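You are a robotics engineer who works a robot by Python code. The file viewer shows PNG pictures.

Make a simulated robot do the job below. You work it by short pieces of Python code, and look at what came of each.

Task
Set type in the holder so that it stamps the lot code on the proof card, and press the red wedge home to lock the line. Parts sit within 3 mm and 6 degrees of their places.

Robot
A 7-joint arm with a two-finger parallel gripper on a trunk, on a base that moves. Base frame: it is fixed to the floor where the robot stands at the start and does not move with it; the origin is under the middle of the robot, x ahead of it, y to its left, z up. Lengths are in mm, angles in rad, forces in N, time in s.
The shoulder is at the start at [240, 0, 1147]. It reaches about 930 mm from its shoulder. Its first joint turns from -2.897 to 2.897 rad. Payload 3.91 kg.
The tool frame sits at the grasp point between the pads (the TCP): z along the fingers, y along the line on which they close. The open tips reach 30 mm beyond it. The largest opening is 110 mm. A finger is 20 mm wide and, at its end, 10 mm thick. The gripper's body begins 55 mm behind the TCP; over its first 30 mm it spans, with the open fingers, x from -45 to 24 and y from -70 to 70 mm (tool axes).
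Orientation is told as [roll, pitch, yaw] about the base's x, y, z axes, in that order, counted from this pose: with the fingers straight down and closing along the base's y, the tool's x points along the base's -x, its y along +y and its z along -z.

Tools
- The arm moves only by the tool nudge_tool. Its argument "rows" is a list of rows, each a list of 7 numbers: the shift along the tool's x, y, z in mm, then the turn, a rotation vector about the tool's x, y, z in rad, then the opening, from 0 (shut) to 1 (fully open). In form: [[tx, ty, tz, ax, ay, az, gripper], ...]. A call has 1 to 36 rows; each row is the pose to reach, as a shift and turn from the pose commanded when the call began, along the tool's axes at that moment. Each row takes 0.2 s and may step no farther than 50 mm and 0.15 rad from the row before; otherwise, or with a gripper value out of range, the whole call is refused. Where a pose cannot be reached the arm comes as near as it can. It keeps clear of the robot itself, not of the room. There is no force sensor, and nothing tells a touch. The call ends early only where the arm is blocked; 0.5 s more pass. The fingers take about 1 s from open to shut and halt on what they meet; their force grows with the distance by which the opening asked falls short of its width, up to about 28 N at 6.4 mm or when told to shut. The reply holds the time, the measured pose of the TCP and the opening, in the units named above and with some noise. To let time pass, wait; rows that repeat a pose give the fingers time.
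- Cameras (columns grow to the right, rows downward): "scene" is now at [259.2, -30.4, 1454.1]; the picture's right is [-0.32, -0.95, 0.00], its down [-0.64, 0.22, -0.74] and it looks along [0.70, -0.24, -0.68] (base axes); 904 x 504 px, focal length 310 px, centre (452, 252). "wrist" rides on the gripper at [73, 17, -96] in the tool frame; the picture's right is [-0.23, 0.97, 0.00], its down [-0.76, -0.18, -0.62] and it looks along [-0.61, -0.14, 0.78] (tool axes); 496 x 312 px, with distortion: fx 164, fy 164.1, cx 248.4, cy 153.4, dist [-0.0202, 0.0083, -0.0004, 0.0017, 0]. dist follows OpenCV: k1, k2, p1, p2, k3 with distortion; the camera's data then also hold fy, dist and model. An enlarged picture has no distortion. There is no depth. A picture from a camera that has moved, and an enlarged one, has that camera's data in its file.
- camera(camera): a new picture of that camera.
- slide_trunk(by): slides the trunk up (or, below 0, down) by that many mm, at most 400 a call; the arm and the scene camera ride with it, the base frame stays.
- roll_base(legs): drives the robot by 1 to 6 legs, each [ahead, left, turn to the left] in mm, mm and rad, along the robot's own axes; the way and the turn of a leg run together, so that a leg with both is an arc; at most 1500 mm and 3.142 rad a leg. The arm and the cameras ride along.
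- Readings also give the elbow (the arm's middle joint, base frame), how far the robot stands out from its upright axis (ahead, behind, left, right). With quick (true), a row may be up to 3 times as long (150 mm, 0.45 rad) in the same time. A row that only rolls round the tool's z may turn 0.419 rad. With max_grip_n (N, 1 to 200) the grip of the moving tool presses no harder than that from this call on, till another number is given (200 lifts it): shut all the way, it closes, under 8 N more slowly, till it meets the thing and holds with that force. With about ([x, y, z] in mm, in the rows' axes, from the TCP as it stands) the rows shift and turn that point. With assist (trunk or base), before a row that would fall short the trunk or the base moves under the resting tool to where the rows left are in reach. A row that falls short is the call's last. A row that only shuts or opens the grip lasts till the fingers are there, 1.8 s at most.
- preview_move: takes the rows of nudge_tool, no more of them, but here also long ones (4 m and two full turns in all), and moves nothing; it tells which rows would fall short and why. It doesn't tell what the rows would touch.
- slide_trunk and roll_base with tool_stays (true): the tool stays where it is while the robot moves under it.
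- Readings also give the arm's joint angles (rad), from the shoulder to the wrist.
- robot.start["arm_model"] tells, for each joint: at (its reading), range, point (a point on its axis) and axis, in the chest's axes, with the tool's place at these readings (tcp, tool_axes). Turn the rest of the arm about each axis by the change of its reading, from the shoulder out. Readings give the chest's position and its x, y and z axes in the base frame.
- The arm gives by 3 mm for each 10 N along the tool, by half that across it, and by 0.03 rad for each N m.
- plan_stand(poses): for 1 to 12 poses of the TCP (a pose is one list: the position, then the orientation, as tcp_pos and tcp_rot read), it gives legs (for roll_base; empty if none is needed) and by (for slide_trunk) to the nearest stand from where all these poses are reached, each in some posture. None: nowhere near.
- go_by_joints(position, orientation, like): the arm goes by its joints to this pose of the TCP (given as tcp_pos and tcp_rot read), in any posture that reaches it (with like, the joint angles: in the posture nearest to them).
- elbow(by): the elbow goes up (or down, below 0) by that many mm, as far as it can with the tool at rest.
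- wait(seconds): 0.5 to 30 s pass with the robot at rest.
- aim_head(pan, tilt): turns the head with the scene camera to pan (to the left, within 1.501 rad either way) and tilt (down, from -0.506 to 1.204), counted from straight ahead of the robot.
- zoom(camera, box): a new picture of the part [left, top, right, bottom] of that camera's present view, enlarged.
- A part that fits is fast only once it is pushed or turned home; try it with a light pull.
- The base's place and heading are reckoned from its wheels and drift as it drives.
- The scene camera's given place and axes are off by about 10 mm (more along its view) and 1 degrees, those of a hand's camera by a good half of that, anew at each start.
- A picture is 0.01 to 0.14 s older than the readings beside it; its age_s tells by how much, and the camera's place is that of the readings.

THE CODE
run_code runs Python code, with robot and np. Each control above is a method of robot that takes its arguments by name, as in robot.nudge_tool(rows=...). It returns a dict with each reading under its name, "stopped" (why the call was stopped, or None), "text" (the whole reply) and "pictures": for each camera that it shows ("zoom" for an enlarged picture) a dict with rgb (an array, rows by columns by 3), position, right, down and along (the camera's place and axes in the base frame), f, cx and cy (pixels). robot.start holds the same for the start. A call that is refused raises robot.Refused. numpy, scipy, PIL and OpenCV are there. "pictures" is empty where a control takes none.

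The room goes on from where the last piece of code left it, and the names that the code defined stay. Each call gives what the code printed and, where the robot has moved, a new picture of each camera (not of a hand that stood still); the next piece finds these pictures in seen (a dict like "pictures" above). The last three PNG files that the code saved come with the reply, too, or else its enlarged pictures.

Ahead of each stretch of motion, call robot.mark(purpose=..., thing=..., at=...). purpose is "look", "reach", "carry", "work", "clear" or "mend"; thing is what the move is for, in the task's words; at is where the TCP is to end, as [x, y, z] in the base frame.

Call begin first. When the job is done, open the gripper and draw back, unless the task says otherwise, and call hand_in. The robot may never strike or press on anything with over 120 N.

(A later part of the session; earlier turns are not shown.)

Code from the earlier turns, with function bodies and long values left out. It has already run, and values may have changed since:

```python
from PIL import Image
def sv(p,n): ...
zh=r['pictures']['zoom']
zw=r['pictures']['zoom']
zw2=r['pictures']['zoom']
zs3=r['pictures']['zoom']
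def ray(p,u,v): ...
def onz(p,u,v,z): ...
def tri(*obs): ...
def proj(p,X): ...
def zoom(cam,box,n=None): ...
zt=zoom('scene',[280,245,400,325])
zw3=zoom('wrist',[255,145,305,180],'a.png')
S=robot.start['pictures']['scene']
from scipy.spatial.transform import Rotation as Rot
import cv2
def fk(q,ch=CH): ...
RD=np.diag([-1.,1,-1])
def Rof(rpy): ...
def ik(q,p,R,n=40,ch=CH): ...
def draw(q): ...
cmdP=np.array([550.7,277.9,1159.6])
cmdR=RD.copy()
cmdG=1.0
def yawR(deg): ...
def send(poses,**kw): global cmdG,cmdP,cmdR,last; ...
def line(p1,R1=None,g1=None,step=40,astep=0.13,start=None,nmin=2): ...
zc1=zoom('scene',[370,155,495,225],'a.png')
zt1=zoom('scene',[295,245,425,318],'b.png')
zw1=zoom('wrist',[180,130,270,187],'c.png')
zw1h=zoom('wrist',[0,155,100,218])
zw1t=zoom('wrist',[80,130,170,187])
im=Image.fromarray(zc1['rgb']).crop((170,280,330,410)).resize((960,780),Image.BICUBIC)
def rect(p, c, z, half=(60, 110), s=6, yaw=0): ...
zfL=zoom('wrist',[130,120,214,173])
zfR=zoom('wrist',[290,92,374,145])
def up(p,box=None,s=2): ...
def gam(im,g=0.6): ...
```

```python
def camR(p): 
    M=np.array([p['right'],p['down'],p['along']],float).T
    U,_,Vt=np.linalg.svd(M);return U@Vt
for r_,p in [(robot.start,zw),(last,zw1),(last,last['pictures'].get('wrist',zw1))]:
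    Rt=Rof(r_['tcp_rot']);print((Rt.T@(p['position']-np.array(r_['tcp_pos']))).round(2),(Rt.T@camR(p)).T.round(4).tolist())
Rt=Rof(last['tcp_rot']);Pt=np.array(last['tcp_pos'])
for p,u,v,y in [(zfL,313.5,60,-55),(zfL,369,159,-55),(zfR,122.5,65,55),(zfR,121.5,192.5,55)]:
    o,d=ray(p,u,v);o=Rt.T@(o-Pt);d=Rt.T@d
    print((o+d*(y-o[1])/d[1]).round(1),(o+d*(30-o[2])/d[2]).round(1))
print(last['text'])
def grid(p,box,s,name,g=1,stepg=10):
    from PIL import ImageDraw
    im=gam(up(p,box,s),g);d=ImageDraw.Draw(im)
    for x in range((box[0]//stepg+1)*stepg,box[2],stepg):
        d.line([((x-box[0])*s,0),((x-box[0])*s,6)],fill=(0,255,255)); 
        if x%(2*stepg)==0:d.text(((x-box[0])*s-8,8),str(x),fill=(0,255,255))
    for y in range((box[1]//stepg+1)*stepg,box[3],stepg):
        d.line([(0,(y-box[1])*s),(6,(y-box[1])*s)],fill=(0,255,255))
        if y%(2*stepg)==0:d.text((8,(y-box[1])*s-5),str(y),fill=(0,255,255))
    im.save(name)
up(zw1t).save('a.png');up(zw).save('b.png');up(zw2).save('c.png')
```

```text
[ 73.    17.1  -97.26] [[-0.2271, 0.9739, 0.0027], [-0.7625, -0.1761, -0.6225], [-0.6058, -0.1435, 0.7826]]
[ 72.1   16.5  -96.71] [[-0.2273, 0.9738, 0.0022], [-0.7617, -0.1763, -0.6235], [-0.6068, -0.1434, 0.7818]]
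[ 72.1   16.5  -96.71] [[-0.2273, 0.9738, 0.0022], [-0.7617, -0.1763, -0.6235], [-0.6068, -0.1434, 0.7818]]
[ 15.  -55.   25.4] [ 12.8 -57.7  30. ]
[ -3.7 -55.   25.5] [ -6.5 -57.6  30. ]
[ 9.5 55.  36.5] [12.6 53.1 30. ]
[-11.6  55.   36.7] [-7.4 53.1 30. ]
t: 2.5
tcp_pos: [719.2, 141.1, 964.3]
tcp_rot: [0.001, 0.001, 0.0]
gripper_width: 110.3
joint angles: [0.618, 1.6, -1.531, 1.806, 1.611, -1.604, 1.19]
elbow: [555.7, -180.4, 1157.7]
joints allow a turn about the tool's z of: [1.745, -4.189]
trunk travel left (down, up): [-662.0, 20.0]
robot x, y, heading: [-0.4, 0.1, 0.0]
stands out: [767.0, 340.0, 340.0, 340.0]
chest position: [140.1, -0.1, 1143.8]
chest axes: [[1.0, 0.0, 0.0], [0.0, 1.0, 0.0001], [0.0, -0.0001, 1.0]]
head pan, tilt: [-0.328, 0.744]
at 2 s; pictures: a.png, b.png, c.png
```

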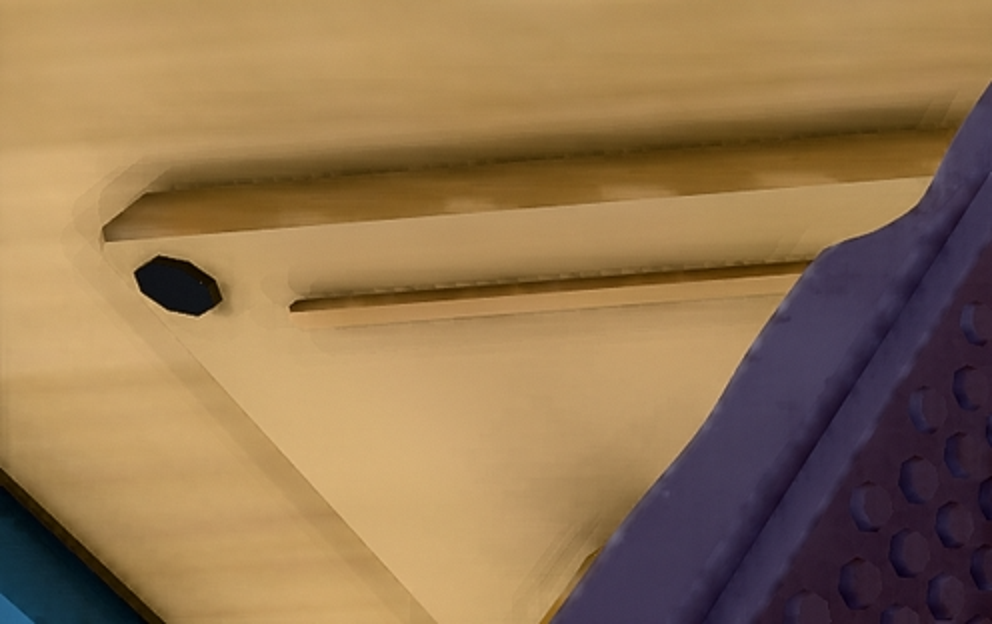

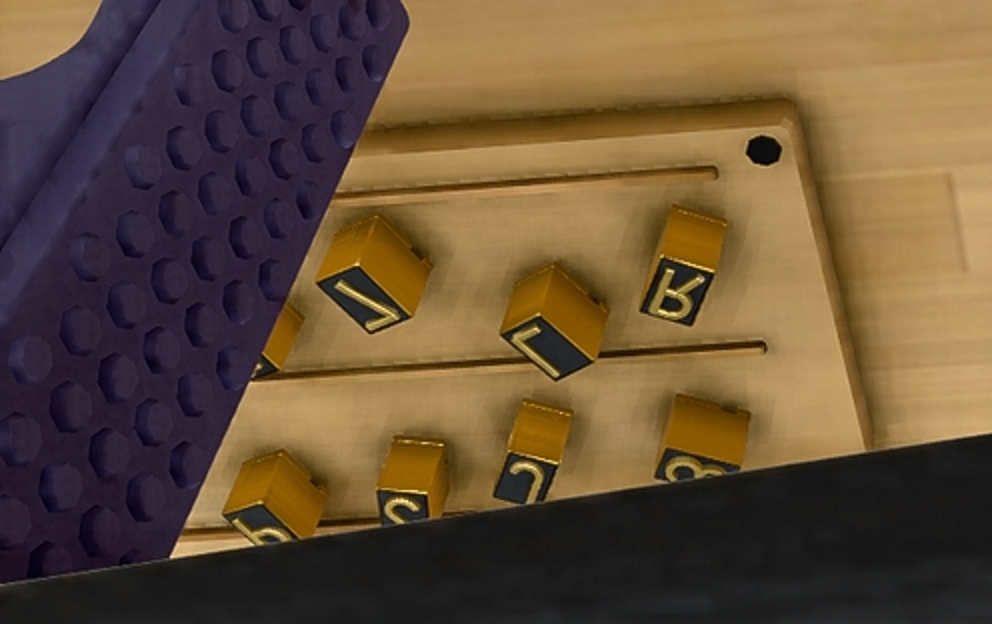

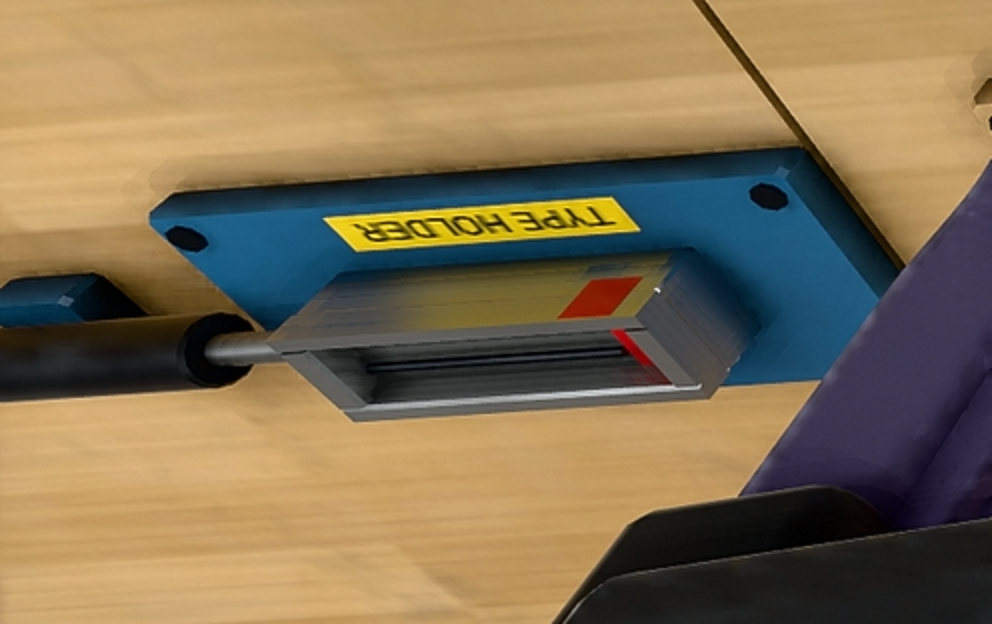

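```python
from scipy.optimize import least_squares
MS=[]
def addmount(r_,p):
    Rt=Rof(r_['tcp_rot']);MS.append((Rt.T@(p['position']-np.array(r_['tcp_pos'])),Rt.T@camR(p)))
addmount(robot.start,zw);addmount(last,zw1)
def mount(): return np.mean([m[0] for m in MS],0),Rot.from_matrix([m[1] for m in MS]).mean().as_matrix()
def toolpose(p):
    t,R=mount();Rt=camR(p)@R.T;return p['position']-Rt@t,Rt
OBS=[]  # name, cam, pic, u, v, sigma px
def ob(name,p,u,v,s=1,sig=1.0): OBS.append((name,'s' if p['rgb'].shape[1]>600 else 'w',p,u/s,v/s,sig))
for a in [('tsNL',zt,226,409),('tsNL',zt1,62,443),('tsNL',zw,763,150,2),('tsNL',zw1,443,72),('tsNR',zt1,803,333),('tsNR',zw1t,178,286,2),('tsFL',zt,279,128),('tsFL',zt1,122,135),
 ('hsNL',zh,154,334),('hsNL',zw2,768,196,2),('hsNL',zw1h,557,140,2),('hsFL',zh,126,212),('hsFL',zw1h,867,406,2),('hsNR',zh,583,271),('hsNR',zw2,186,238,2),('hsFR',zh,529,157),
 ('lbFL',zh,261,301),('lbNL',zh,267,326),('lbNR',zh,480,295),('lbFR',zh,470,271),('lbNL',zw2,611,196,2),('lbFL',zw2,640,231,2),('lbNR',zw2,323,217,2),('lbFR',zw2,357,252,2),('lbNL',zw1h,289,140,2),('lbFL',zw1h,361,199,2),
 ('rtL',zh,248.25,244.5),('rtR',zh,287.25,239),('rbR',zh,286.75,264.5),('rbL',zh,248.25,270.25),('rtL',zw2,613,314,2),('rtR',zw2,559,318,2),('rbR',zw2,590,280,2),('rbL',zw2,642,276,2),('rtL',zw1h,258,350,2),('rtR',zw1h,166,355,2),('rbR',zw1h,263,284,2),('rbL',zw1h,351,278,2),
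 ('wg1',zs3,338,256),('wg1',zw3,296,175),('wg2',zs3,454,181),('wg2',zw3,247,212),('wg3',zs3,493,216),('wg3',zw3,216,192),('wg4',zs3,380,290),('wg4',zw3,265,153),
 ('RtFL',zt,299,271),('RtFR',zt,333,282),('RtNR',zt,296,325),('RtNL',zt,262,316),('RtNL',zw,715,271,2),('RtNR',zw,661,258,2),('RtFR',zw,641,312,2),('RtFL',zw,693,326,2),('RtNL',zw1,392,201),('RtNR',zw1,336,185),('RtFR',zw1,306,242),('RtFL',zw1,358,259),
 ('hoNL',zh,228.5,237),('hoNL',zw2,639,317,2),('hoNL',zw1h,300,354,2),('hoFL',zh,212.3,184.3),('hoFL',zw2,711,397,2),('hoFL',zw1h,494,485,2),('hoFR',zh,473,149),('hoFR',zw2,355,421,2),('hoNR',zh,497.5,206),('hoNR',zw2,266,342,2)]: ob(*a)
FOB=[(zfL,313.5,60,1,-55.),(zfL,369,159,-1,-55.),(zfR,122.5,65,1,55.),(zfR,121.5,192.5,-1,55.)]
CAL=np.zeros(12)
def corr(p,cal=None):
    cal=CAL if cal is None else cal
    c=cal[:6] if p['rgb'].shape[1]<600 else cal[6:12]
    R=camR(p);R2=R@Rot.from_rotvec(c[3:]).as_matrix()
    q=dict(p);q['position']=p['position']+R@c[:3];q['right'],q['down'],q['along']=R2.T
    return q
PT={}
def BA(verbose=True):
    global CAL,PT
    names=sorted({o[0] for o in OBS});groups=sorted({n[:2] for n in names})
    x0=[]
    for n in names:
        if n in PT: x0+=list(PT[n][:2]);continue
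        o=[o for o in OBS if o[0]==n][0];zs=[v[2] for k,v in PT.items() if k[:2]==n[:2]]
        x0+=list(onz(corr(o[2]),o[3],o[4],zs[0] if zs else 885)[:2])
    z0=[([v[2] for k,v in PT.items() if k[:2]==g]+[885])[0] for g in groups]
    x0=np.r_[CAL,x0,z0,9.8,29.8];N=len(names)
    pics={id(o[2]):o[2] for o in OBS};pics.update({id(f[0]):f[0] for f in FOB})
    tp={id(f[0]):toolpose(f[0]) for f in FOB}
    def pts(x): return {n:np.r_[x[12+2*i:14+2*i],x[12+2*N+groups.index(n[:2])]] for i,n in enumerate(names)}
    def f(x):
        P=pts(x);cp={k:corr(p,x[:12]) for k,p in pics.items()};r=[]
        for n,c,p,u,v,s in OBS: r+=list((proj(cp[id(p)],P[n])-[u,v])/s)
        for p,u,v,sx,y in FOB:
            t,R=tp[id(p)];r+=list((proj(cp[id(p)],t+R@[sx*x[-2],y,x[-1]])-[u,v])/1.5)
        r+=list(x[:3]/4)+list(x[3:6]/0.008)+list(x[6:9]/8)+list(x[9:12]/0.014)+[(x[-2]-9.8)/.5,(x[-1]-29.8)/1.0]
        return np.array(r)
    s=least_squares(f,x0,x_scale='jac',loss='soft_l1',f_scale=2)
    CAL=s.x[:12];PT=pts(s.x);cov=np.linalg.inv(s.jac.T@s.jac);sd=np.sqrt(np.diag(cov))
    print('cal',CAL.round(4),'\nsd',sd[:12].round(4),'finger',s.x[-2:].round(2),'rms',np.sqrt(np.mean(s.fun**2)).round(2))
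    print({g:(round(s.x[12+2*N+i],1),round(sd[12+2*N+i],1)) for i,g in enumerate(groups)})
    for i,o in enumerate(OBS):
        if np.abs(s.fun[2*i:2*i+2]).max()>2.2: print(' big',o[0],o[1],i,s.fun[2*i:2*i+2].round(1))
    print('finger res',s.fun[2*len(OBS):2*len(OBS)+2*len(FOB)].round(1))
    if verbose:
        for n in names: print(n,PT[n].round(1))
np.set_printoptions(suppress=True,linewidth=200)
BA()
```

```text
cal [  3.1303   1.3703   2.8518  -0.0044  -0.0017  -0.0032   9.1713  -0.8655 -14.0539   0.008    0.0036  -0.0044] 
sd [0.2125 0.6271 0.8103 0.0009 0.001  0.002  4.3446 4.4907 2.3634 0.0055 0.0053 0.0023] finger [ 9.77 29.84] rms 0.68
{'Rt': (np.float64(891.1), np.float64(1.2)), 'ho': (np.float64(897.7), np.float64(1.1)), 'hs': (np.float64(870.6), np.float64(1.1)), 'lb': (np.float64(870.0), np.float64(1.1)), 'rb': (np.float64(881.8), np.float64(1.1)), 'rt': (np.float64(896.8), np.float64(1.1)), 'ts': (np.float64(870.7), np.float64(1.2)), 'wg': (np.float64(876.8), np.float64(2.1))}
 big hoNL s 58 [0.5 6.5]
finger res [-0.1 -0.3  0.2  0.8 -0.1  0.2  0.  -0.7]
RtFL [826.2 113.3 891.1]
RtFR [816.6 101.1 891.1]
RtNL [806.9 127.  891.1]
RtNR [798.3 114.4 891.1]
hoFL [ 810.8 -231.2  897.7]
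hoFR [ 796.1 -344.7  897.7]
hoNL [ 775.2 -226.6  897.7]
hoNR [ 760.3 -339.9  897.7]
hsFL [ 832.7 -199.5  870.6]
hsFR [ 809.2 -381.2  870.6]
hsNL [ 761.  -189.7  870.6]
hsNR [ 737.6 -371.9  870.6]
lbFL [ 765.2 -237.6  870. ]
lbFR [ 753.6 -327.1  870. ]
lbNL [ 751.3 -235.1  870. ]
lbNR [ 739.4 -325.2  870. ]
rbL [ 772.9 -234.4  881.8]
rbR [ 770.8 -250.7  881.8]
rtL [ 773.1 -234.   896.8]
rtR [ 770.9 -250.3  896.8]
tsFL [934.9 125.6 870.7]
tsNL [784.1 145.8 870.7]
tsNR [ 751.8 -104.1  870.7]
wg1 [847.3 330.  876.8]
wg2 [861.8 310.7 876.8]
wg3 [848.9 301.3 876.8]
wg4 [834.7 320.1 876.8]
at 2 s; pictures: none, as the robot has not moved
```

```python
from PIL import ImageDraw
PSI=-7.36
def ax2(yaw): 
    c,s=np.cos(np.radians(yaw)),np.sin(np.radians(yaw));return np.array([c,s,0]),np.array([-s,c,0])
EA,EB=ax2(PSI)
HC=np.mean([PT[k] for k in ['hoFL','hoFR','hoNL','hoNR']],0);print(HC,np.mean([PT[k] for k in ['hsFL','hsFR','hsNL','hsNR']],0))
def rectg(p,c,z,half,s,yaw,g=0.8,tick=5):
    im=gam(Image.fromarray(rect(corr(p),c,z,half,s,yaw)),g);d=ImageDraw.Draw(im)
    for a in range(-int(half[0]//tick)*tick,int(half[0])+1,tick):
        y=(half[0]-a)*s;d.line([(0,y),(8,y)],fill=(0,255,255));d.text((10,y-5),str(a),fill=(0,255,255))
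    for b in range(-int(half[1]//tick)*tick,int(half[1])+1,tick):
        x=(half[1]-b)*s;d.line([(x,0),(x,8)],fill=(0,255,255));d.text((x-6,10),str(b),fill=(0,255,255))
    return np.asarray(im)
Image.fromarray(np.vstack([rectg(p,HC,897.7,(25,65),10,PSI) for p in (zh,zw2)])).save('a.png')
Image.fromarray(np.vstack([rectg(p,HC,885.7,(25,65),10,PSI) for p in (zh,zw2)])).save('b.png')
RC=np.mean([PT[k] for k in ['RtFL','RtFR','RtNL','RtNR']],0);print(RC)
Image.fromarray(np.hstack([rectg(p,RC,891.1,(30,20),12,-36.5) for p in (zt,zw,zw1)])).save('c.png')
```

```text
[ 785.59631501 -285.60875824  897.690396  ] [ 785.12120938 -285.57859663  870.59857875]
[812.00185345 113.96043538 891.11052133]
at 2 s; pictures: a.png, b.png, c.png
```

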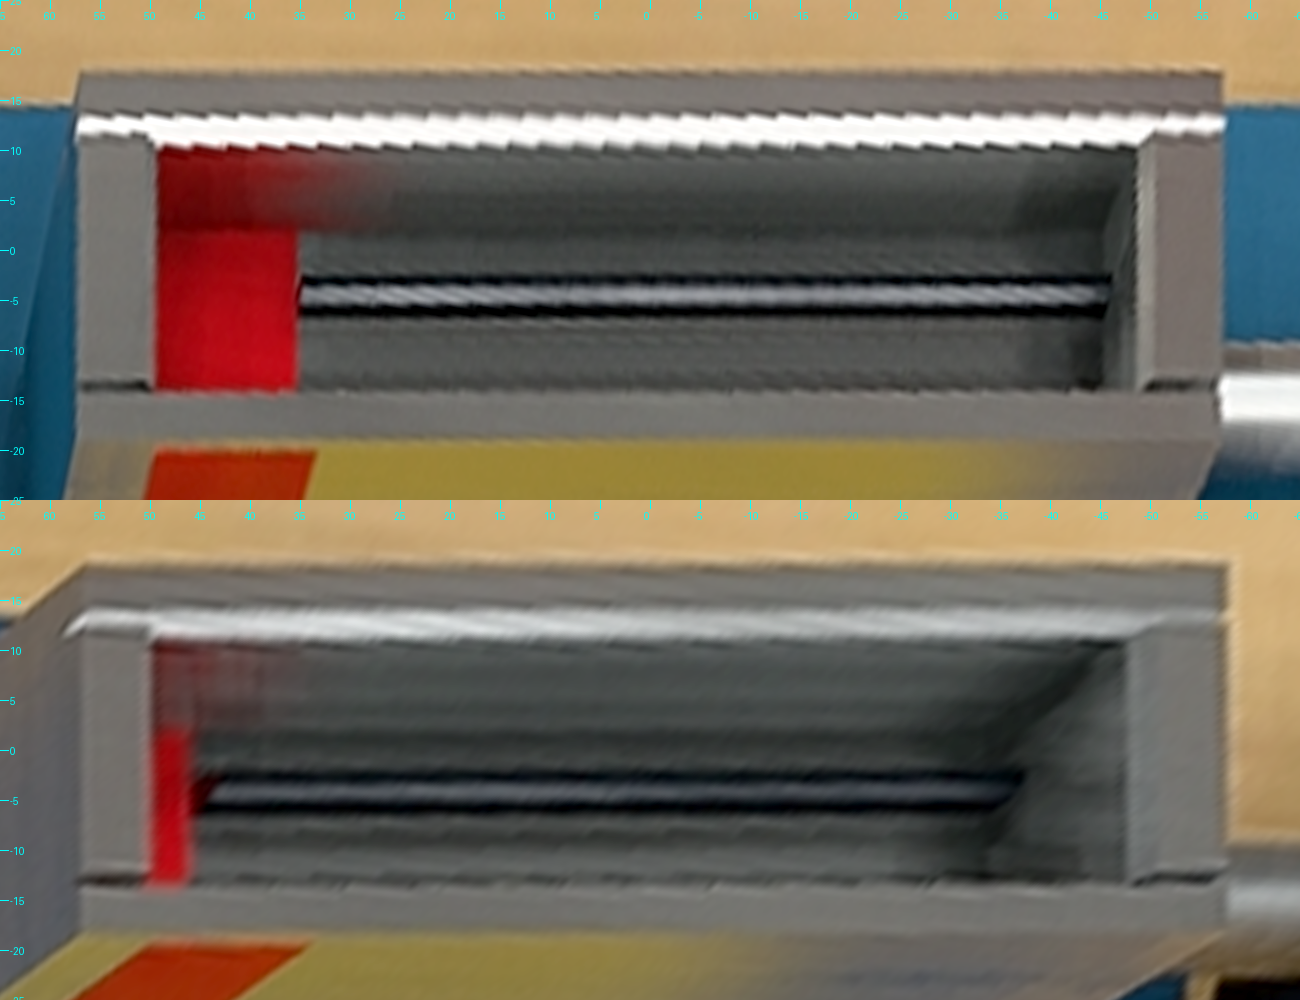

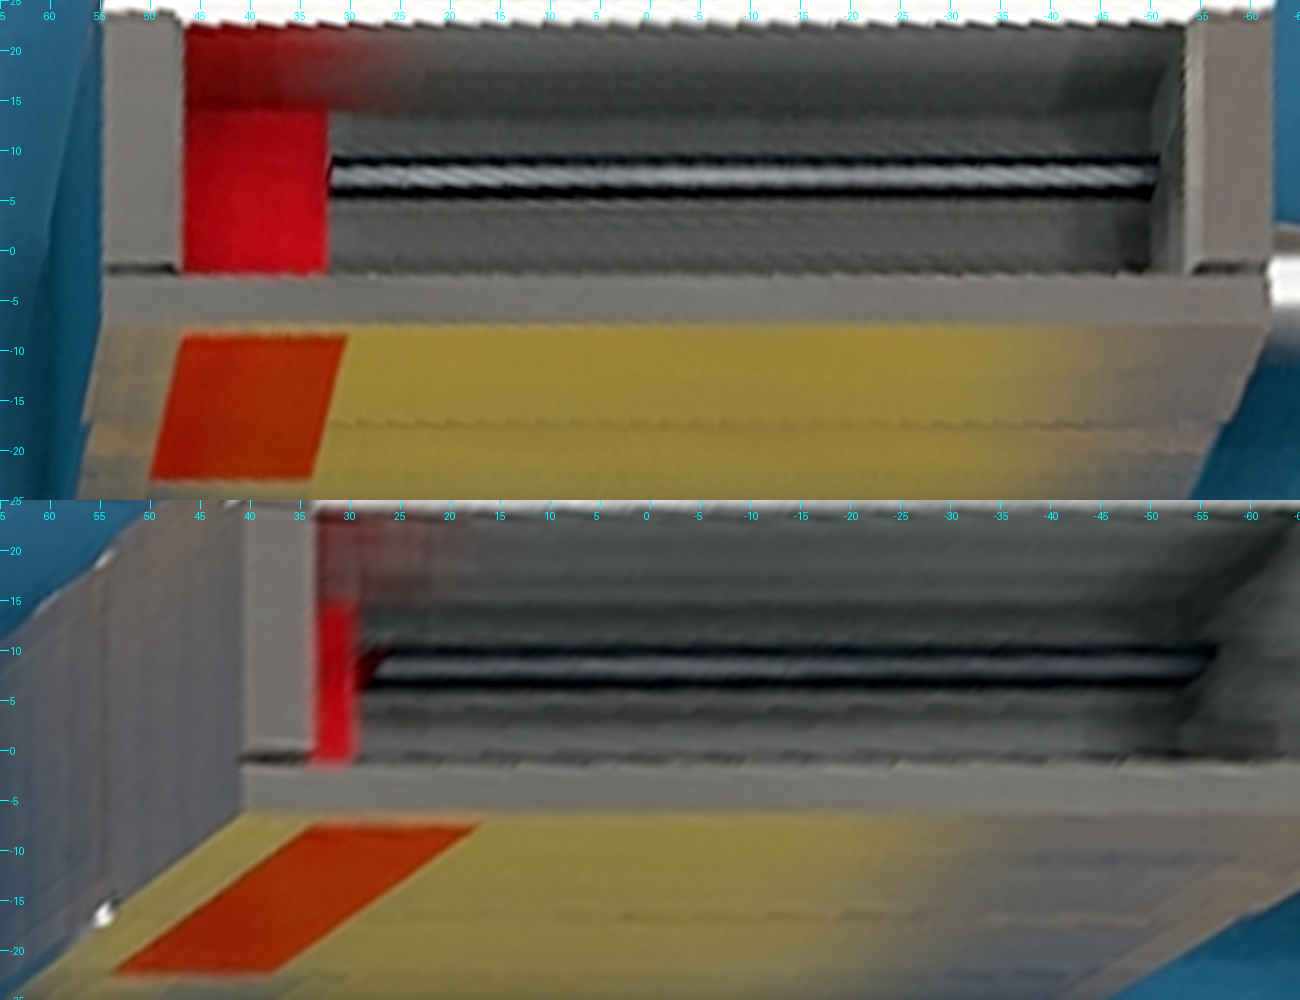

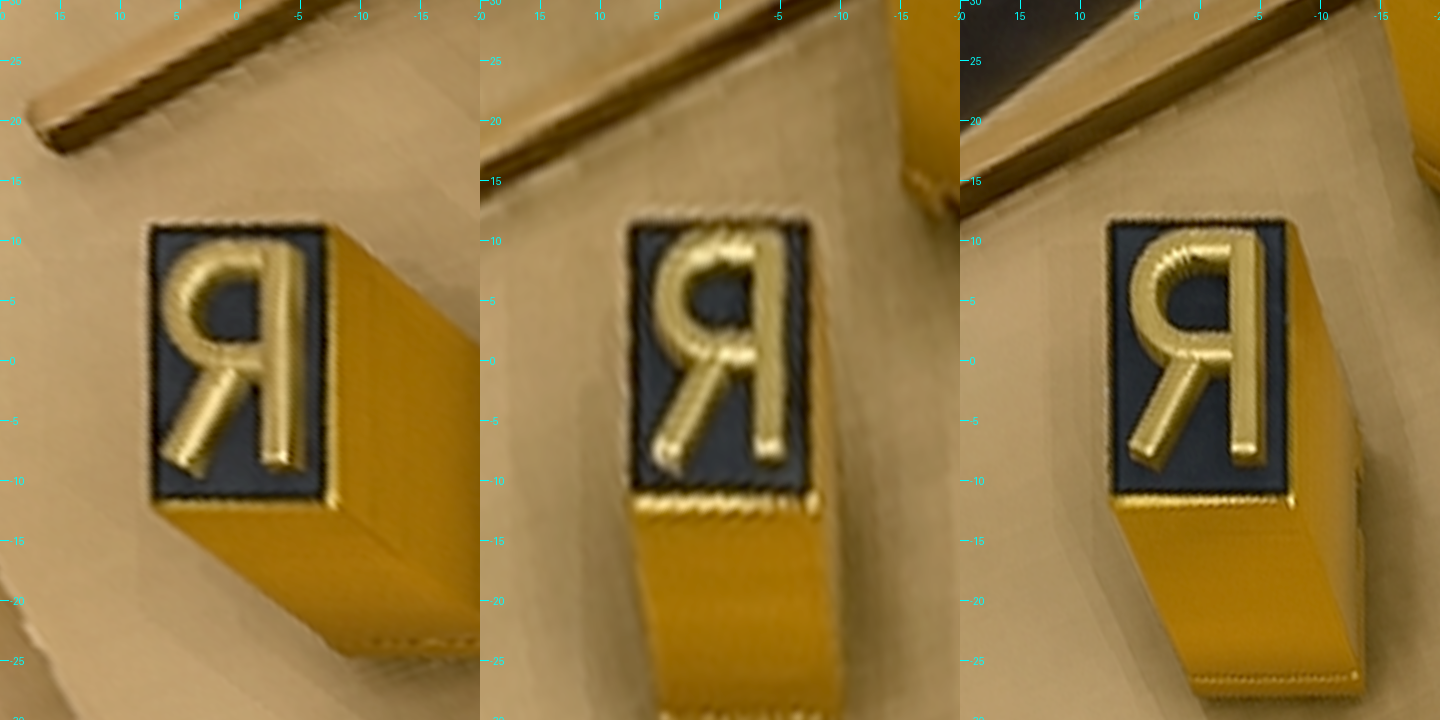

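```python
ZT=891.1
G={}
for n,(u,v),yw in [('5',(714,99),-7),('2',(461,109),155),('7',(400,297),13),('4',(536,233),-77)]:
    G[n]=(onz(corr(zt1),u,v,ZT),yw)
G['R']=(RC,-36.5)
print(G)
Image.fromarray(np.hstack([rectg(zt1,G[n][0],ZT,(20,15),12,G[n][1]) for n in '5274'])).save('a.png')
cS=corr(S)
br=onz(cS,484,228,861);print('card br',br)
bl=br+EB*290
print(proj(cS,br+EB*280),proj(cS,br+EB*300))
# card top corners on planes leaning back
for z in (960,980,1000,1020): print(z,onz(cS,480,162,z).round(),onz(cS,379,169,z).round())
```

```text
{'5': (array([859.97482787, -96.14804192, 891.1       ]), -7), '2': (array([885.24646846,  -3.04119219, 891.1       ]), 155), '7': (array([795.32890786,  28.4347761 , 891.1       ]), 13), '4': (array([810.93509386, -21.07870204, 891.1       ]), -77), 'R': (array([812.00185345, 113.96043538, 891.11052133]), -36.5)}
card br [ 950.90757326 -386.85450458  861.        ]
[394.99125285 238.87242751] [388.32605559 239.68658204]
960 [1193. -467.  960.] [1253. -118.  960.]
980 [1156. -450.  980.] [1213. -114.  980.]
1000 [1118. -433. 1000.] [1173. -111. 1000.]
1020 [1081. -416. 1020.] [1133. -108. 1020.]
at 2 s; pictures: a.png
```

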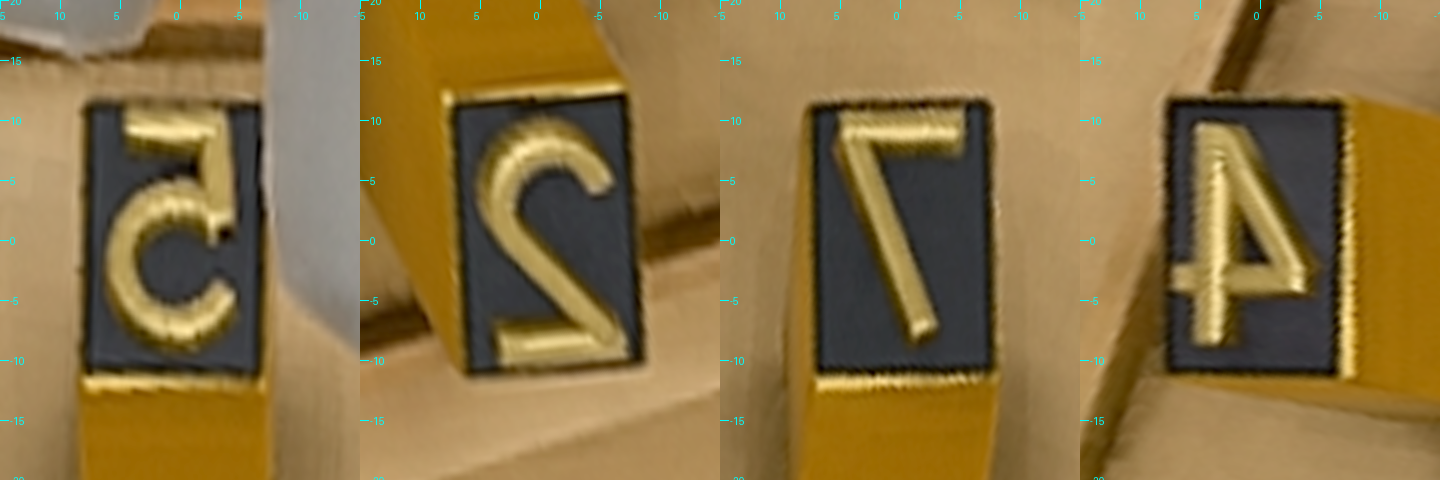

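```python
G['5']=(G['5'][0],-7.5);G['2']=(G['2'][0],158);G['7']=(G['7'][0],13.5)
OFF=3.0
def grasp_xy(c,yw): return np.array(c)[:2]+OFF*ax2(yw)[1][:2]
c,yw=G['R'];g=grasp_xy(c,yw)
robot.mark(purpose='reach',thing='type R',at=[float(g[0]),float(g[1]),913.0])
r=send(line([g[0],g[1],938],yawR(yw+90),38/110))
addmount(r,r['pictures']['wrist'])
print(toolpose(r['pictures']['wrist'])[0])
```

```text
t 4.9 stopped None pos [814.0, 115.3, 938.1] err [ 0.2 -1.1  0.1] roterr deg [-0.16  0.26 -0.16] w 38.1 q [0.522, 1.56, -1.567, 1.445, 1.56, -1.578, -0.009] rows 10
Traceback (most recent call last):
  File "code15", line 7, in <module>
    addmount(r,r['pictures']['wrist'])
               ~~~~~~~~~~~~~^^^^^^^^^
KeyError: 'wrist'
at 5 s; pictures: scene, wrist
```

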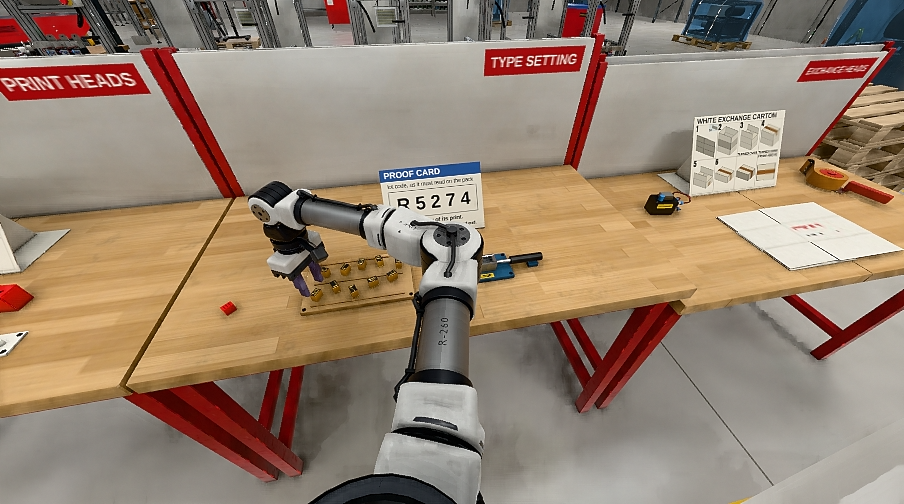

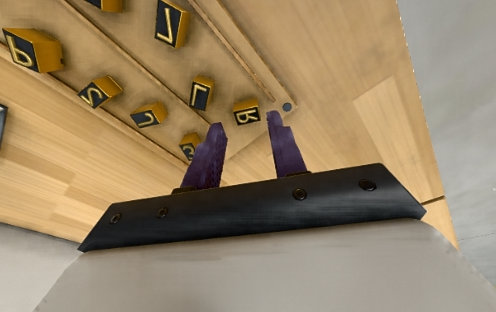

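```python
addmount(last,seen['wrist']);print(mount()[0],toolpose(seen['wrist'])[0])
w2a=zoom('wrist',[212,88,296,141]);w2b=zoom('wrist',[130,70,214,123]);w2c=zoom('wrist',[125,0,209,53])
zc2=zoom('scene',[370,155,495,235],'c.png')
zt2=zoom('scene',[285,245,425,323])
def marks(p,s=2,names=None):
    im=gam(up(p,None,s),.8);d=ImageDraw.Draw(im);q=corr(p)
    for n,X in PT.items():
        u=proj(q,X)*s
        if 0<u[0]<im.width and 0<u[1]<im.height and (X-q['position'])@q['along']>0:
            d.ellipse([u[0]-1.5,u[1]-1.5,u[0]+1.5,u[1]+1.5],fill=(255,0,255));d.text((u[0]+4,u[1]+4),'%s %.0f,%.0f'%(n,*u),fill=(0,255,255))
    return im
marks(w2a,3).save('a.png');marks(w2b).save('b.png')
```

```text
[ 72.43345313  16.86414869 -96.75796777] [814.08336375 115.64758127 937.71944464]
at 5 s; pictures: c.png, a.png, b.png
```

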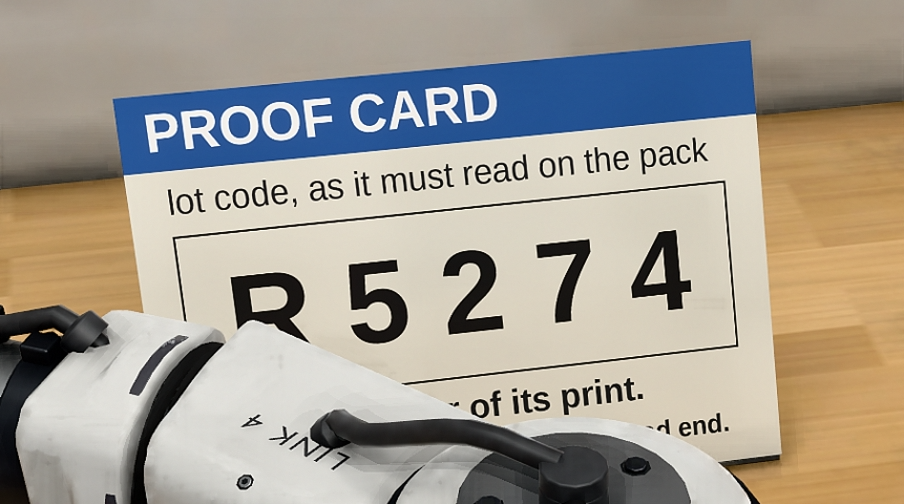

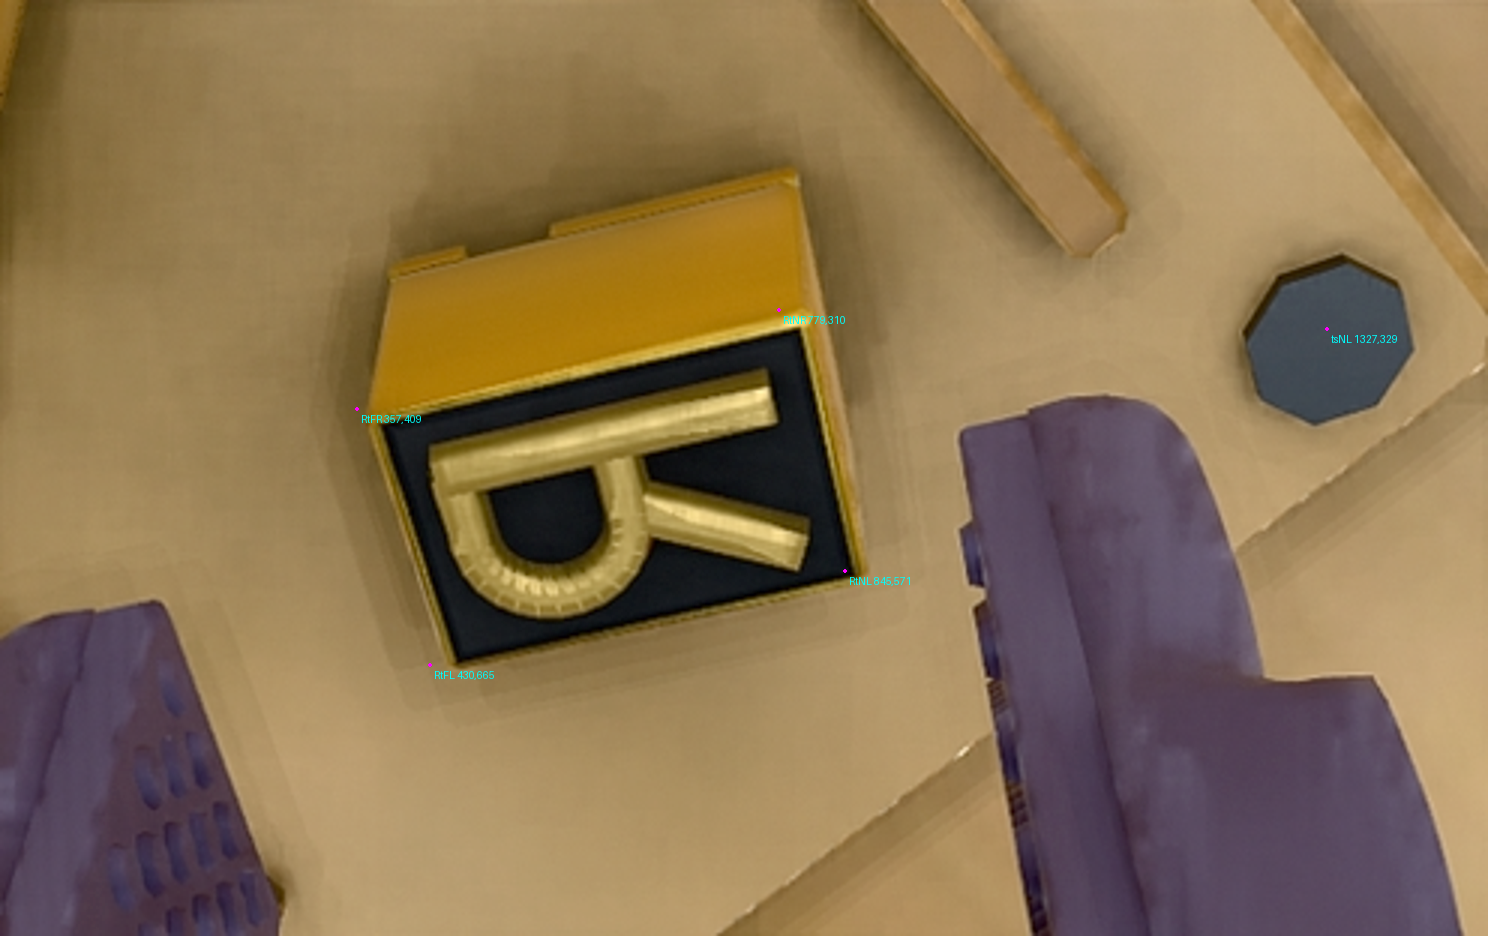

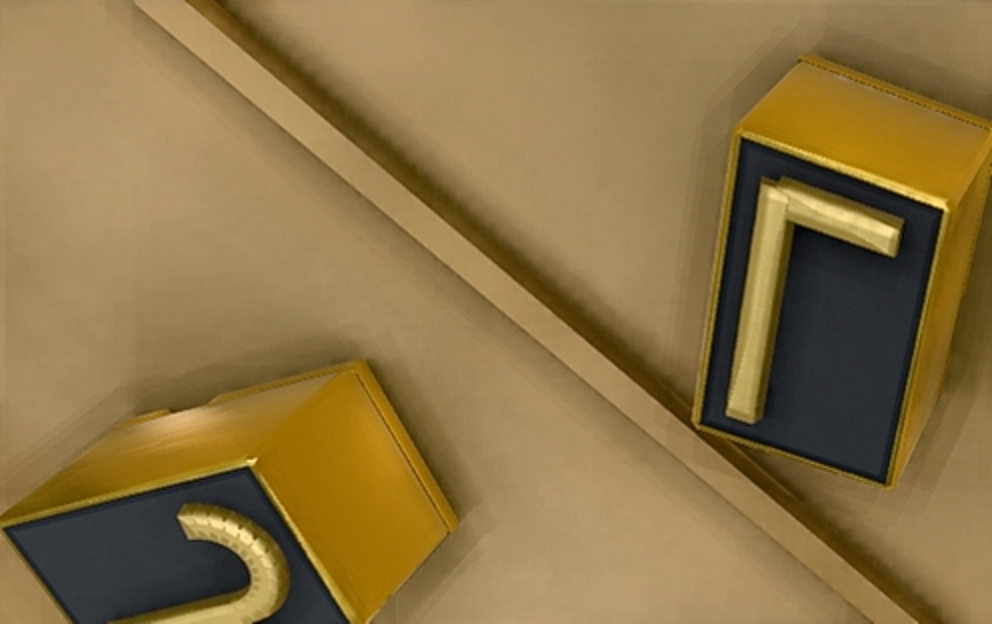

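```python
r=robot.camera(camera='wrist');print({k:v for k,v in r.items() if k!='pictures'});print(r['pictures']['wrist']['position'],seen['wrist']['position'],w2a['position'])
for n,u,v in [('RtFR',376,420),('RtNR',805,322),('RtNL',857,576),('RtFL',453,667),('tsNL',1329,342)]: ob(n,w2a,u,v,3,1.5)
FOB+=[(w2a,162/3,599/3,1,-19.),(w2a,958/3,431/3,1,19.)]
OBS[58]=OBS[58][:4]+(243.5,1.5)
BA(False)
RC=np.mean([PT[k] for k in ['RtFL','RtFR','RtNL','RtNR']],0);print(RC)
Image.fromarray(np.hstack([rectg(p,RC,RC[2],(20,20),16,-36.5) for p in (w2a,zw1)])).save('a.png')
```

```text
{'stopped': None, 'text': 'taken', 'taken': ''}
[ 757.7   67.8 1034.8] [ 757.7   67.8 1034.8] [ 757.7   67.8 1034.8]
cal [  2.9376   1.2428   2.5435  -0.0046  -0.0008  -0.0032   8.8208  -1.6432 -13.6169   0.0069   0.0031  -0.0045] 
sd [0.2053 0.6231 0.8078 0.0008 0.0009 0.0017 4.067  4.4349 2.1783 0.0054 0.005  0.002 ] finger [ 9.81 29.91] rms 0.57
{'Rt': (np.float64(892.2), np.float64(1.0)), 'ho': (np.float64(898.0), np.float64(1.1)), 'hs': (np.float64(871.0), np.float64(1.1)), 'lb': (np.float64(870.4), np.float64(1.1)), 'rb': (np.float64(882.2), np.float64(1.1)), 'rt': (np.float64(897.1), np.float64(1.1)), 'ts': (np.float64(871.1), np.float64(1.1)), 'wg': (np.float64(877.4), np.float64(2.0))}
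finger res [-0.3 -0.1  0.1  1.1 -0.5  0.5 -0.5 -0.3  1.3 -0.4 -3.   0.5]
[811.06936288 114.43715241 892.19150067]
at 5 s; pictures: a.png
```

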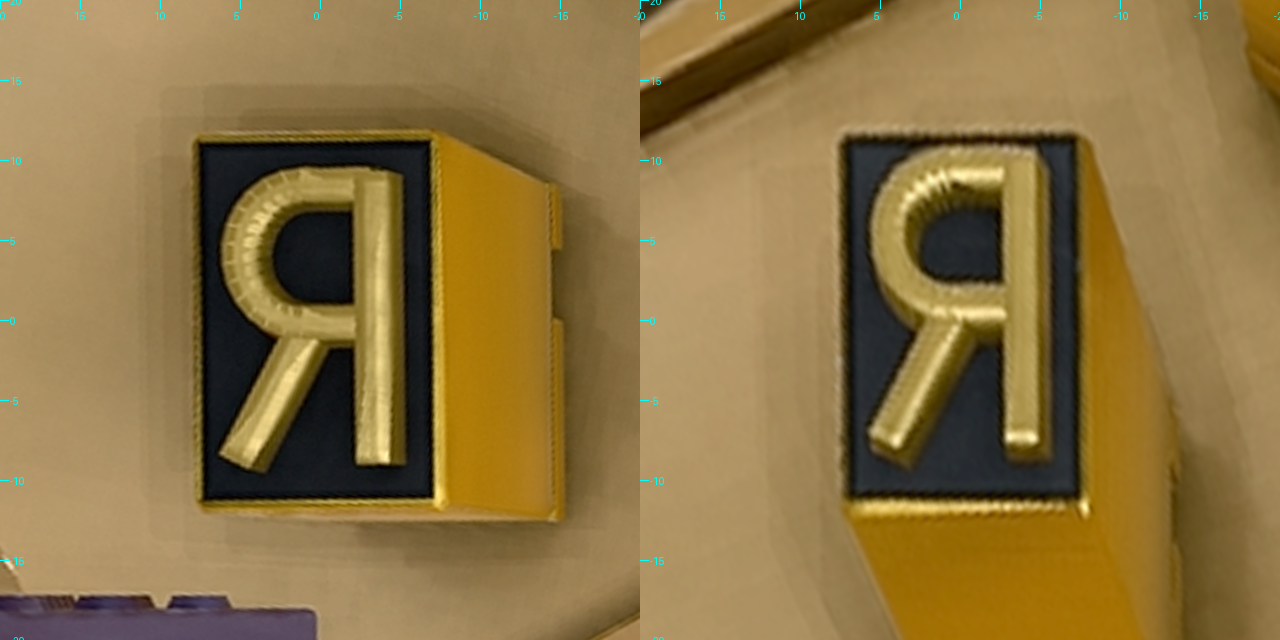

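```python
def now():
    p=robot.camera(camera='wrist')['pictures']['wrist'];return p
def state(add=True):
    p=now()
    if add: addmount(last,p)
    t,R=toolpose(p)
    print('tool',t.round(2),'err',(t-cmdP).round(2),'rot err deg',np.degrees(Rot.from_matrix(R@cmdR.T).as_rotvec()).round(2))
    return t,R
ZT=892.2;GD=8.3
yw=-36.2;g=grasp_xy(RC,yw)
r=send(line([g[0],g[1]+0.4,ZT-GD+30],yawR(yw+90),step=15))
t,R=state()
print('want',g)
w3=zoom('wrist',[205,98,295,155],'a.png')
```

```text
t 5.8 stopped None pos [813.4, 116.8, 914.9] err [ 0.6 -0.5  1. ] roterr deg [-0.27  0.12  0.  ] w 38.1 q [0.525, 1.524, -1.588, 1.452, 1.527, -1.552, -0.01] rows 3
tool [813.08 116.42 914.67] err [ 0.24 -0.84  0.77] rot err deg [-0.17  0.21  0.02]
want [812.84117988 116.85803335]
at 6 s; pictures: scene, wrist, a.png
```

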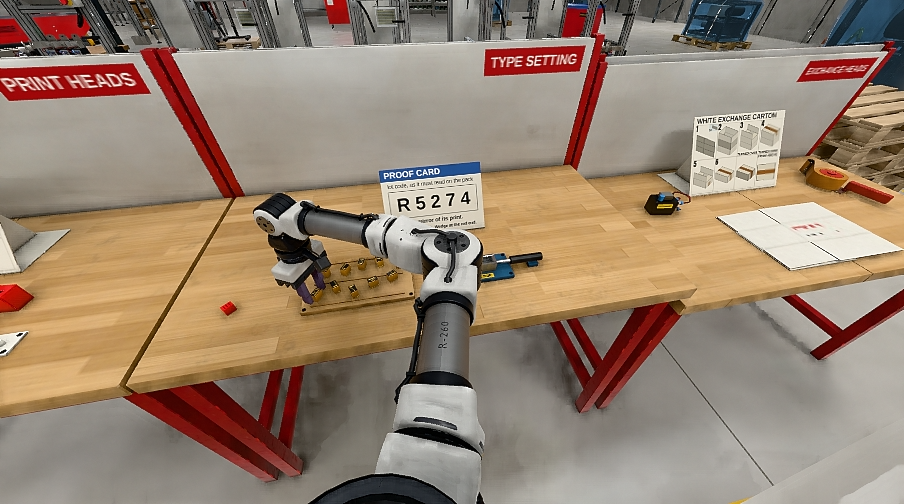

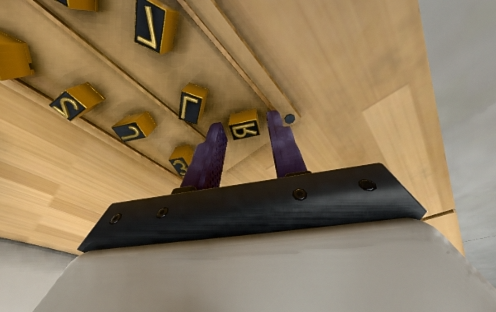

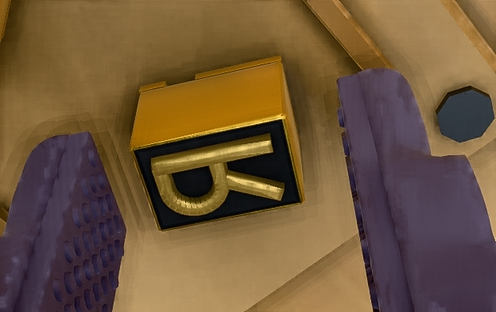

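```python
from scipy.ndimage import map_coordinates, gaussian_filter
FW,FL=14.45,22.4
def facepts(q,c,Rf,wl,search=1.5,chan=0,sign=1):
    """edge points of a rectangle (centre c, axes Rf cols: up,left,normal) found in picture q"""
    I=gaussian_filter(np.asarray(q['rgb'])[...,chan].astype(float),0.6);I=np.log(I+25)
    out=[];W,L=wl;ss=np.arange(-search,search+1e-6,0.04)
    for k,(n,t,hn,ht) in enumerate([(Rf[:,0],Rf[:,1],L/2,W/2),(-Rf[:,0],Rf[:,1],L/2,W/2),(Rf[:,1],Rf[:,0],W/2,L/2),(-Rf[:,1],Rf[:,0],W/2,L/2)]):
        for a in np.linspace(-ht+1,ht-1,24):
            X=c+n*(hn+ss[:,None])+t*a-q['position'];z=X@q['along']
            u=q['cx']+q['f']*(X@q['right'])/z;v=q['cy']+q['f']*(X@q['down'])/z
            if u.min()<1 or v.min()<1 or u.max()>I.shape[1]-1 or v.max()>I.shape[0]-1: continue
            pr=map_coordinates(I,[v-.5,u-.5],order=3);gr=sign*np.gradient(pr);i=int(np.argmax(gr))
            if 0<i<len(ss)-1 and gr[i]>0.015: out.append((k,u[i],v[i]))
    return out
def frame(yw): a,b=ax2(yw);return np.array([a,b,[0,0,1]]).T
def fitface(p,c,yw,freez=False,wl=None,show=None,search=(2.0,0.8,0.5),chan=0,sign=1):
    q=corr(p);c=np.array(c,float);wl=wl or (FW,FL)
    for se in search:
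        E=facepts(q,c,frame(yw),wl,se,chan,sign);K=np.array([e[0] for e in E]);D=np.array([ray(q,e[1],e[2])[1] for e in E]);o=q['position']
        def f(x):
            z=x[3] if freez else c[2]
            X=o+D*((z-o[2])/D[:,2])[:,None]-np.r_[x[:2],z];a,b=ax2(x[2]);w,l=(wl if freez else (x[4],x[5]))
            r=np.where(K==0,X@a-l/2,np.where(K==1,-X@a-l/2,np.where(K==2,X@b-w/2,-X@b-w/2)))
            return np.r_[r,(x[3]-c[2])*.01,(x[4]-wl[0])*.1,(x[5]-wl[1])*.1]
        s=least_squares(f,np.r_[c[:2],yw,c[2],wl],loss='cauchy',f_scale=0.08)
        c=np.r_[s.x[:2],s.x[3] if freez else c[2]];yw=s.x[2]
    print('face',c.round(2),'yaw %.2f'%yw,'size',s.x[4:].round(2),'inl',[int(np.sum((K==k)&(np.abs(s.fun[:-3])<.12))) for k in range(4)])
    if show:
        im=Image.fromarray(rectg(p,c,c[2],(20,20),14,yw));d=ImageDraw.Draw(im)
        d.rectangle([(20-wl[0]/2)*14,(20-wl[1]/2)*14,(20+wl[0]/2)*14,(20+wl[1]/2)*14],outline=(255,0,255));im.save(show)
    return c,yw
for p in (w2a,w3,zw1): fitface(p,RC,-36.2)
robot.mark(purpose='reach',thing='type R',at=[float(x) for x in cmdP])
r=send([(cmdP,cmdR,0.1)])
t,R=state()
w4=zoom('wrist',[205,98,295,155],'a.png')
c,yw=fitface(w4,RC,-36.2,show='b.png')
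print('in tool',R.T@(c-t))
```

```text
face [811.16 114.62 892.19] yaw -35.95 size [14.36 22.29] inl [24, 24, 24, 24]
face [812.24 114.74 892.19] yaw -35.87 size [14.46 22.42] inl [24, 24, 24, 24]
face [811.1  114.24 892.19] yaw -35.99 size [14.53 22.73] inl [24, 24, 22, 24]
t 6.6 stopped None pos [813.6, 117.2, 914.9] err [ 0.8 -0.1  1. ] roterr deg [-0.27  0.12  0.  ] w 23.1 q [0.524, 1.524, -1.588, 1.45, 1.527, -1.552, -0.01] rows 1
tool [813.36 116.91 914.74] err [ 0.52 -0.35  0.84] rot err deg [-0.18  0.18  0.02]
face [811.71 114.61 892.19] yaw -36.27 size [14.47 22.41] inl [24, 11, 24, 24]
in tool [ 2.7289456  -0.03744346 22.55795341]
at 7 s; pictures: scene, wrist, a.png, b.png
```

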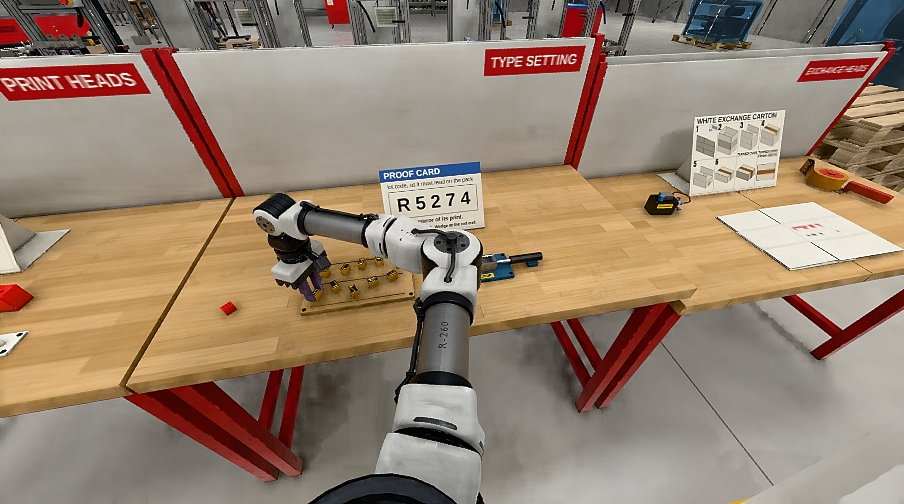

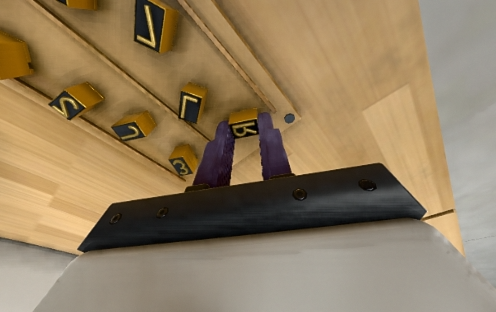

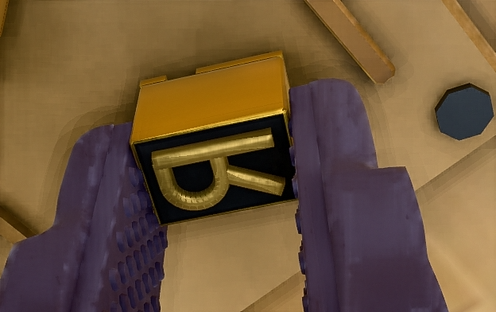

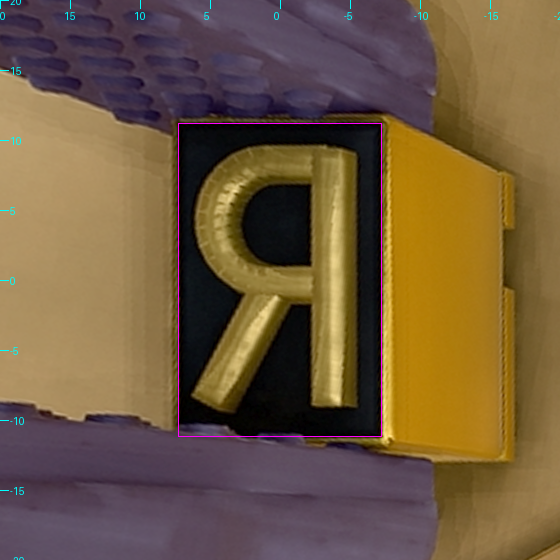

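```python
def yawof(R): 
    M=R@RD;return np.degrees(np.arctan2(M[1,0],M[0,0]))
cmdYaw=-36.2+90
def arc(p1,yaw1,g1=None,ztop=None,up=22,down=12,vmax=42,wmax=0.135,gspan=(0.1,0.9),pre=None):
    """rise, travel and sink in one flowing path; yaw (deg, unwrapped) turns on the way"""
    global cmdYaw
    p0,R0,g0=pre if pre is not None else (cmdP.copy(),cmdR,cmdG);p1=np.array(p1,float);g1=g0 if g1 is None else g1
    ztop=max(p0[2]+up,p1[2]+down)+8 if ztop is None else ztop
    a=np.r_[p0[:2],p0[2]+up];b=np.r_[p1[:2],p1[2]+down]
    d=np.r_[(p1-p0)[:2],0];L=np.linalg.norm(d);e=d/L;k=min(45,L*.45)
    A=np.r_[p0[:2],ztop];B=np.r_[p1[:2],ztop]
    t=np.linspace(0,1,60)[:,None]
    bez=lambda u,v,w:(1-t)**2*u+2*t*(1-t)*v+t*t*w
    P=np.vstack([p0+(a-p0)*t,bez(a,A,A+e*k),(A+e*k)+(B-A-2*e*k)*t,bez(B-e*k,B,b),b+(p1-b)*t])
    h=np.clip((P-p0)@e/L,0,1);fr=0.5*h+0.5*(3*h*h-2*h**3)
    ds=np.linalg.norm(np.diff(P,axis=0),axis=1);s=np.r_[0,np.cumsum(ds)]
    dy=np.abs(np.diff(fr))*abs(np.radians(yaw1-cmdYaw))
    v=np.minimum(vmax,np.minimum(np.sqrt(8**2+2*11*s[1:]),np.sqrt(5**2+2*8*(s[-1]-s[1:]))))
    T=np.r_[0,np.cumsum(np.maximum(ds/v,dy/wmax)+1e-9)];n=int(np.ceil(T[-1]));out=[]
    for tt in np.linspace(0,T[-1],n+1)[1:]:
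        p=np.array([np.interp(tt,T,P[:,i]) for i in range(3)]);f=np.interp(tt,T,fr)
        gg=np.clip((f-gspan[0])/(gspan[1]-gspan[0]),0,1)
        out.append((p,yawR(cmdYaw+(yaw1-cmdYaw)*f),g0+(g1-g0)*gg))
    return out
def rowsof(poses): return [[float(x) for x in list(cmdR.T@(p-cmdP))+list(Rot.from_matrix(cmdR.T@R).as_rotvec())+[g]] for p,R,g in poses]
HC=np.mean([PT[k] for k in ['hoFL','hoFR','hoNL','hoNR']],0);print(HC)
INT=R.T@(c-t)
def tcp_for(b,ztop,yaw,a=0): return np.r_[(HC+EA*a+EB*b)[:2],ztop]-yawR(yaw)@INT
p1=tcp_for(-39.3,HC[2]+22+6,PSI+90)
path=arc(p1,PSI+90,up=25,down=8,ztop=968)
print(len(path),p1,robot.preview_move(rows=rowsof(path))['text'])
robot.mark(purpose='carry',thing='type R',at=[float(x) for x in tcp_for(-41,909.7,PSI+90)])
r=send(path);cmdYaw=PSI+90
t,R=state()
```

```text
[ 785.30821392 -284.5904117   897.9975709 ]
16 [ 780.5862081  -320.85535459  948.55552432] every row is in reach
t 10.2 stopped None pos [779.6, -321.2, 947.7] err [-1.  -0.3 -0.9] roterr deg [ 0.01  0.06 -0.02] w 10.9 q [1.15, 1.541, -1.532, 1.227, 1.532, -1.6, -1.365] rows 16
tool [ 780.36 -321.25  947.59] err [-0.22 -0.4  -0.97] rot err deg [0.07 0.2  0.03]
at 10 s; pictures: scene, wrist
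```

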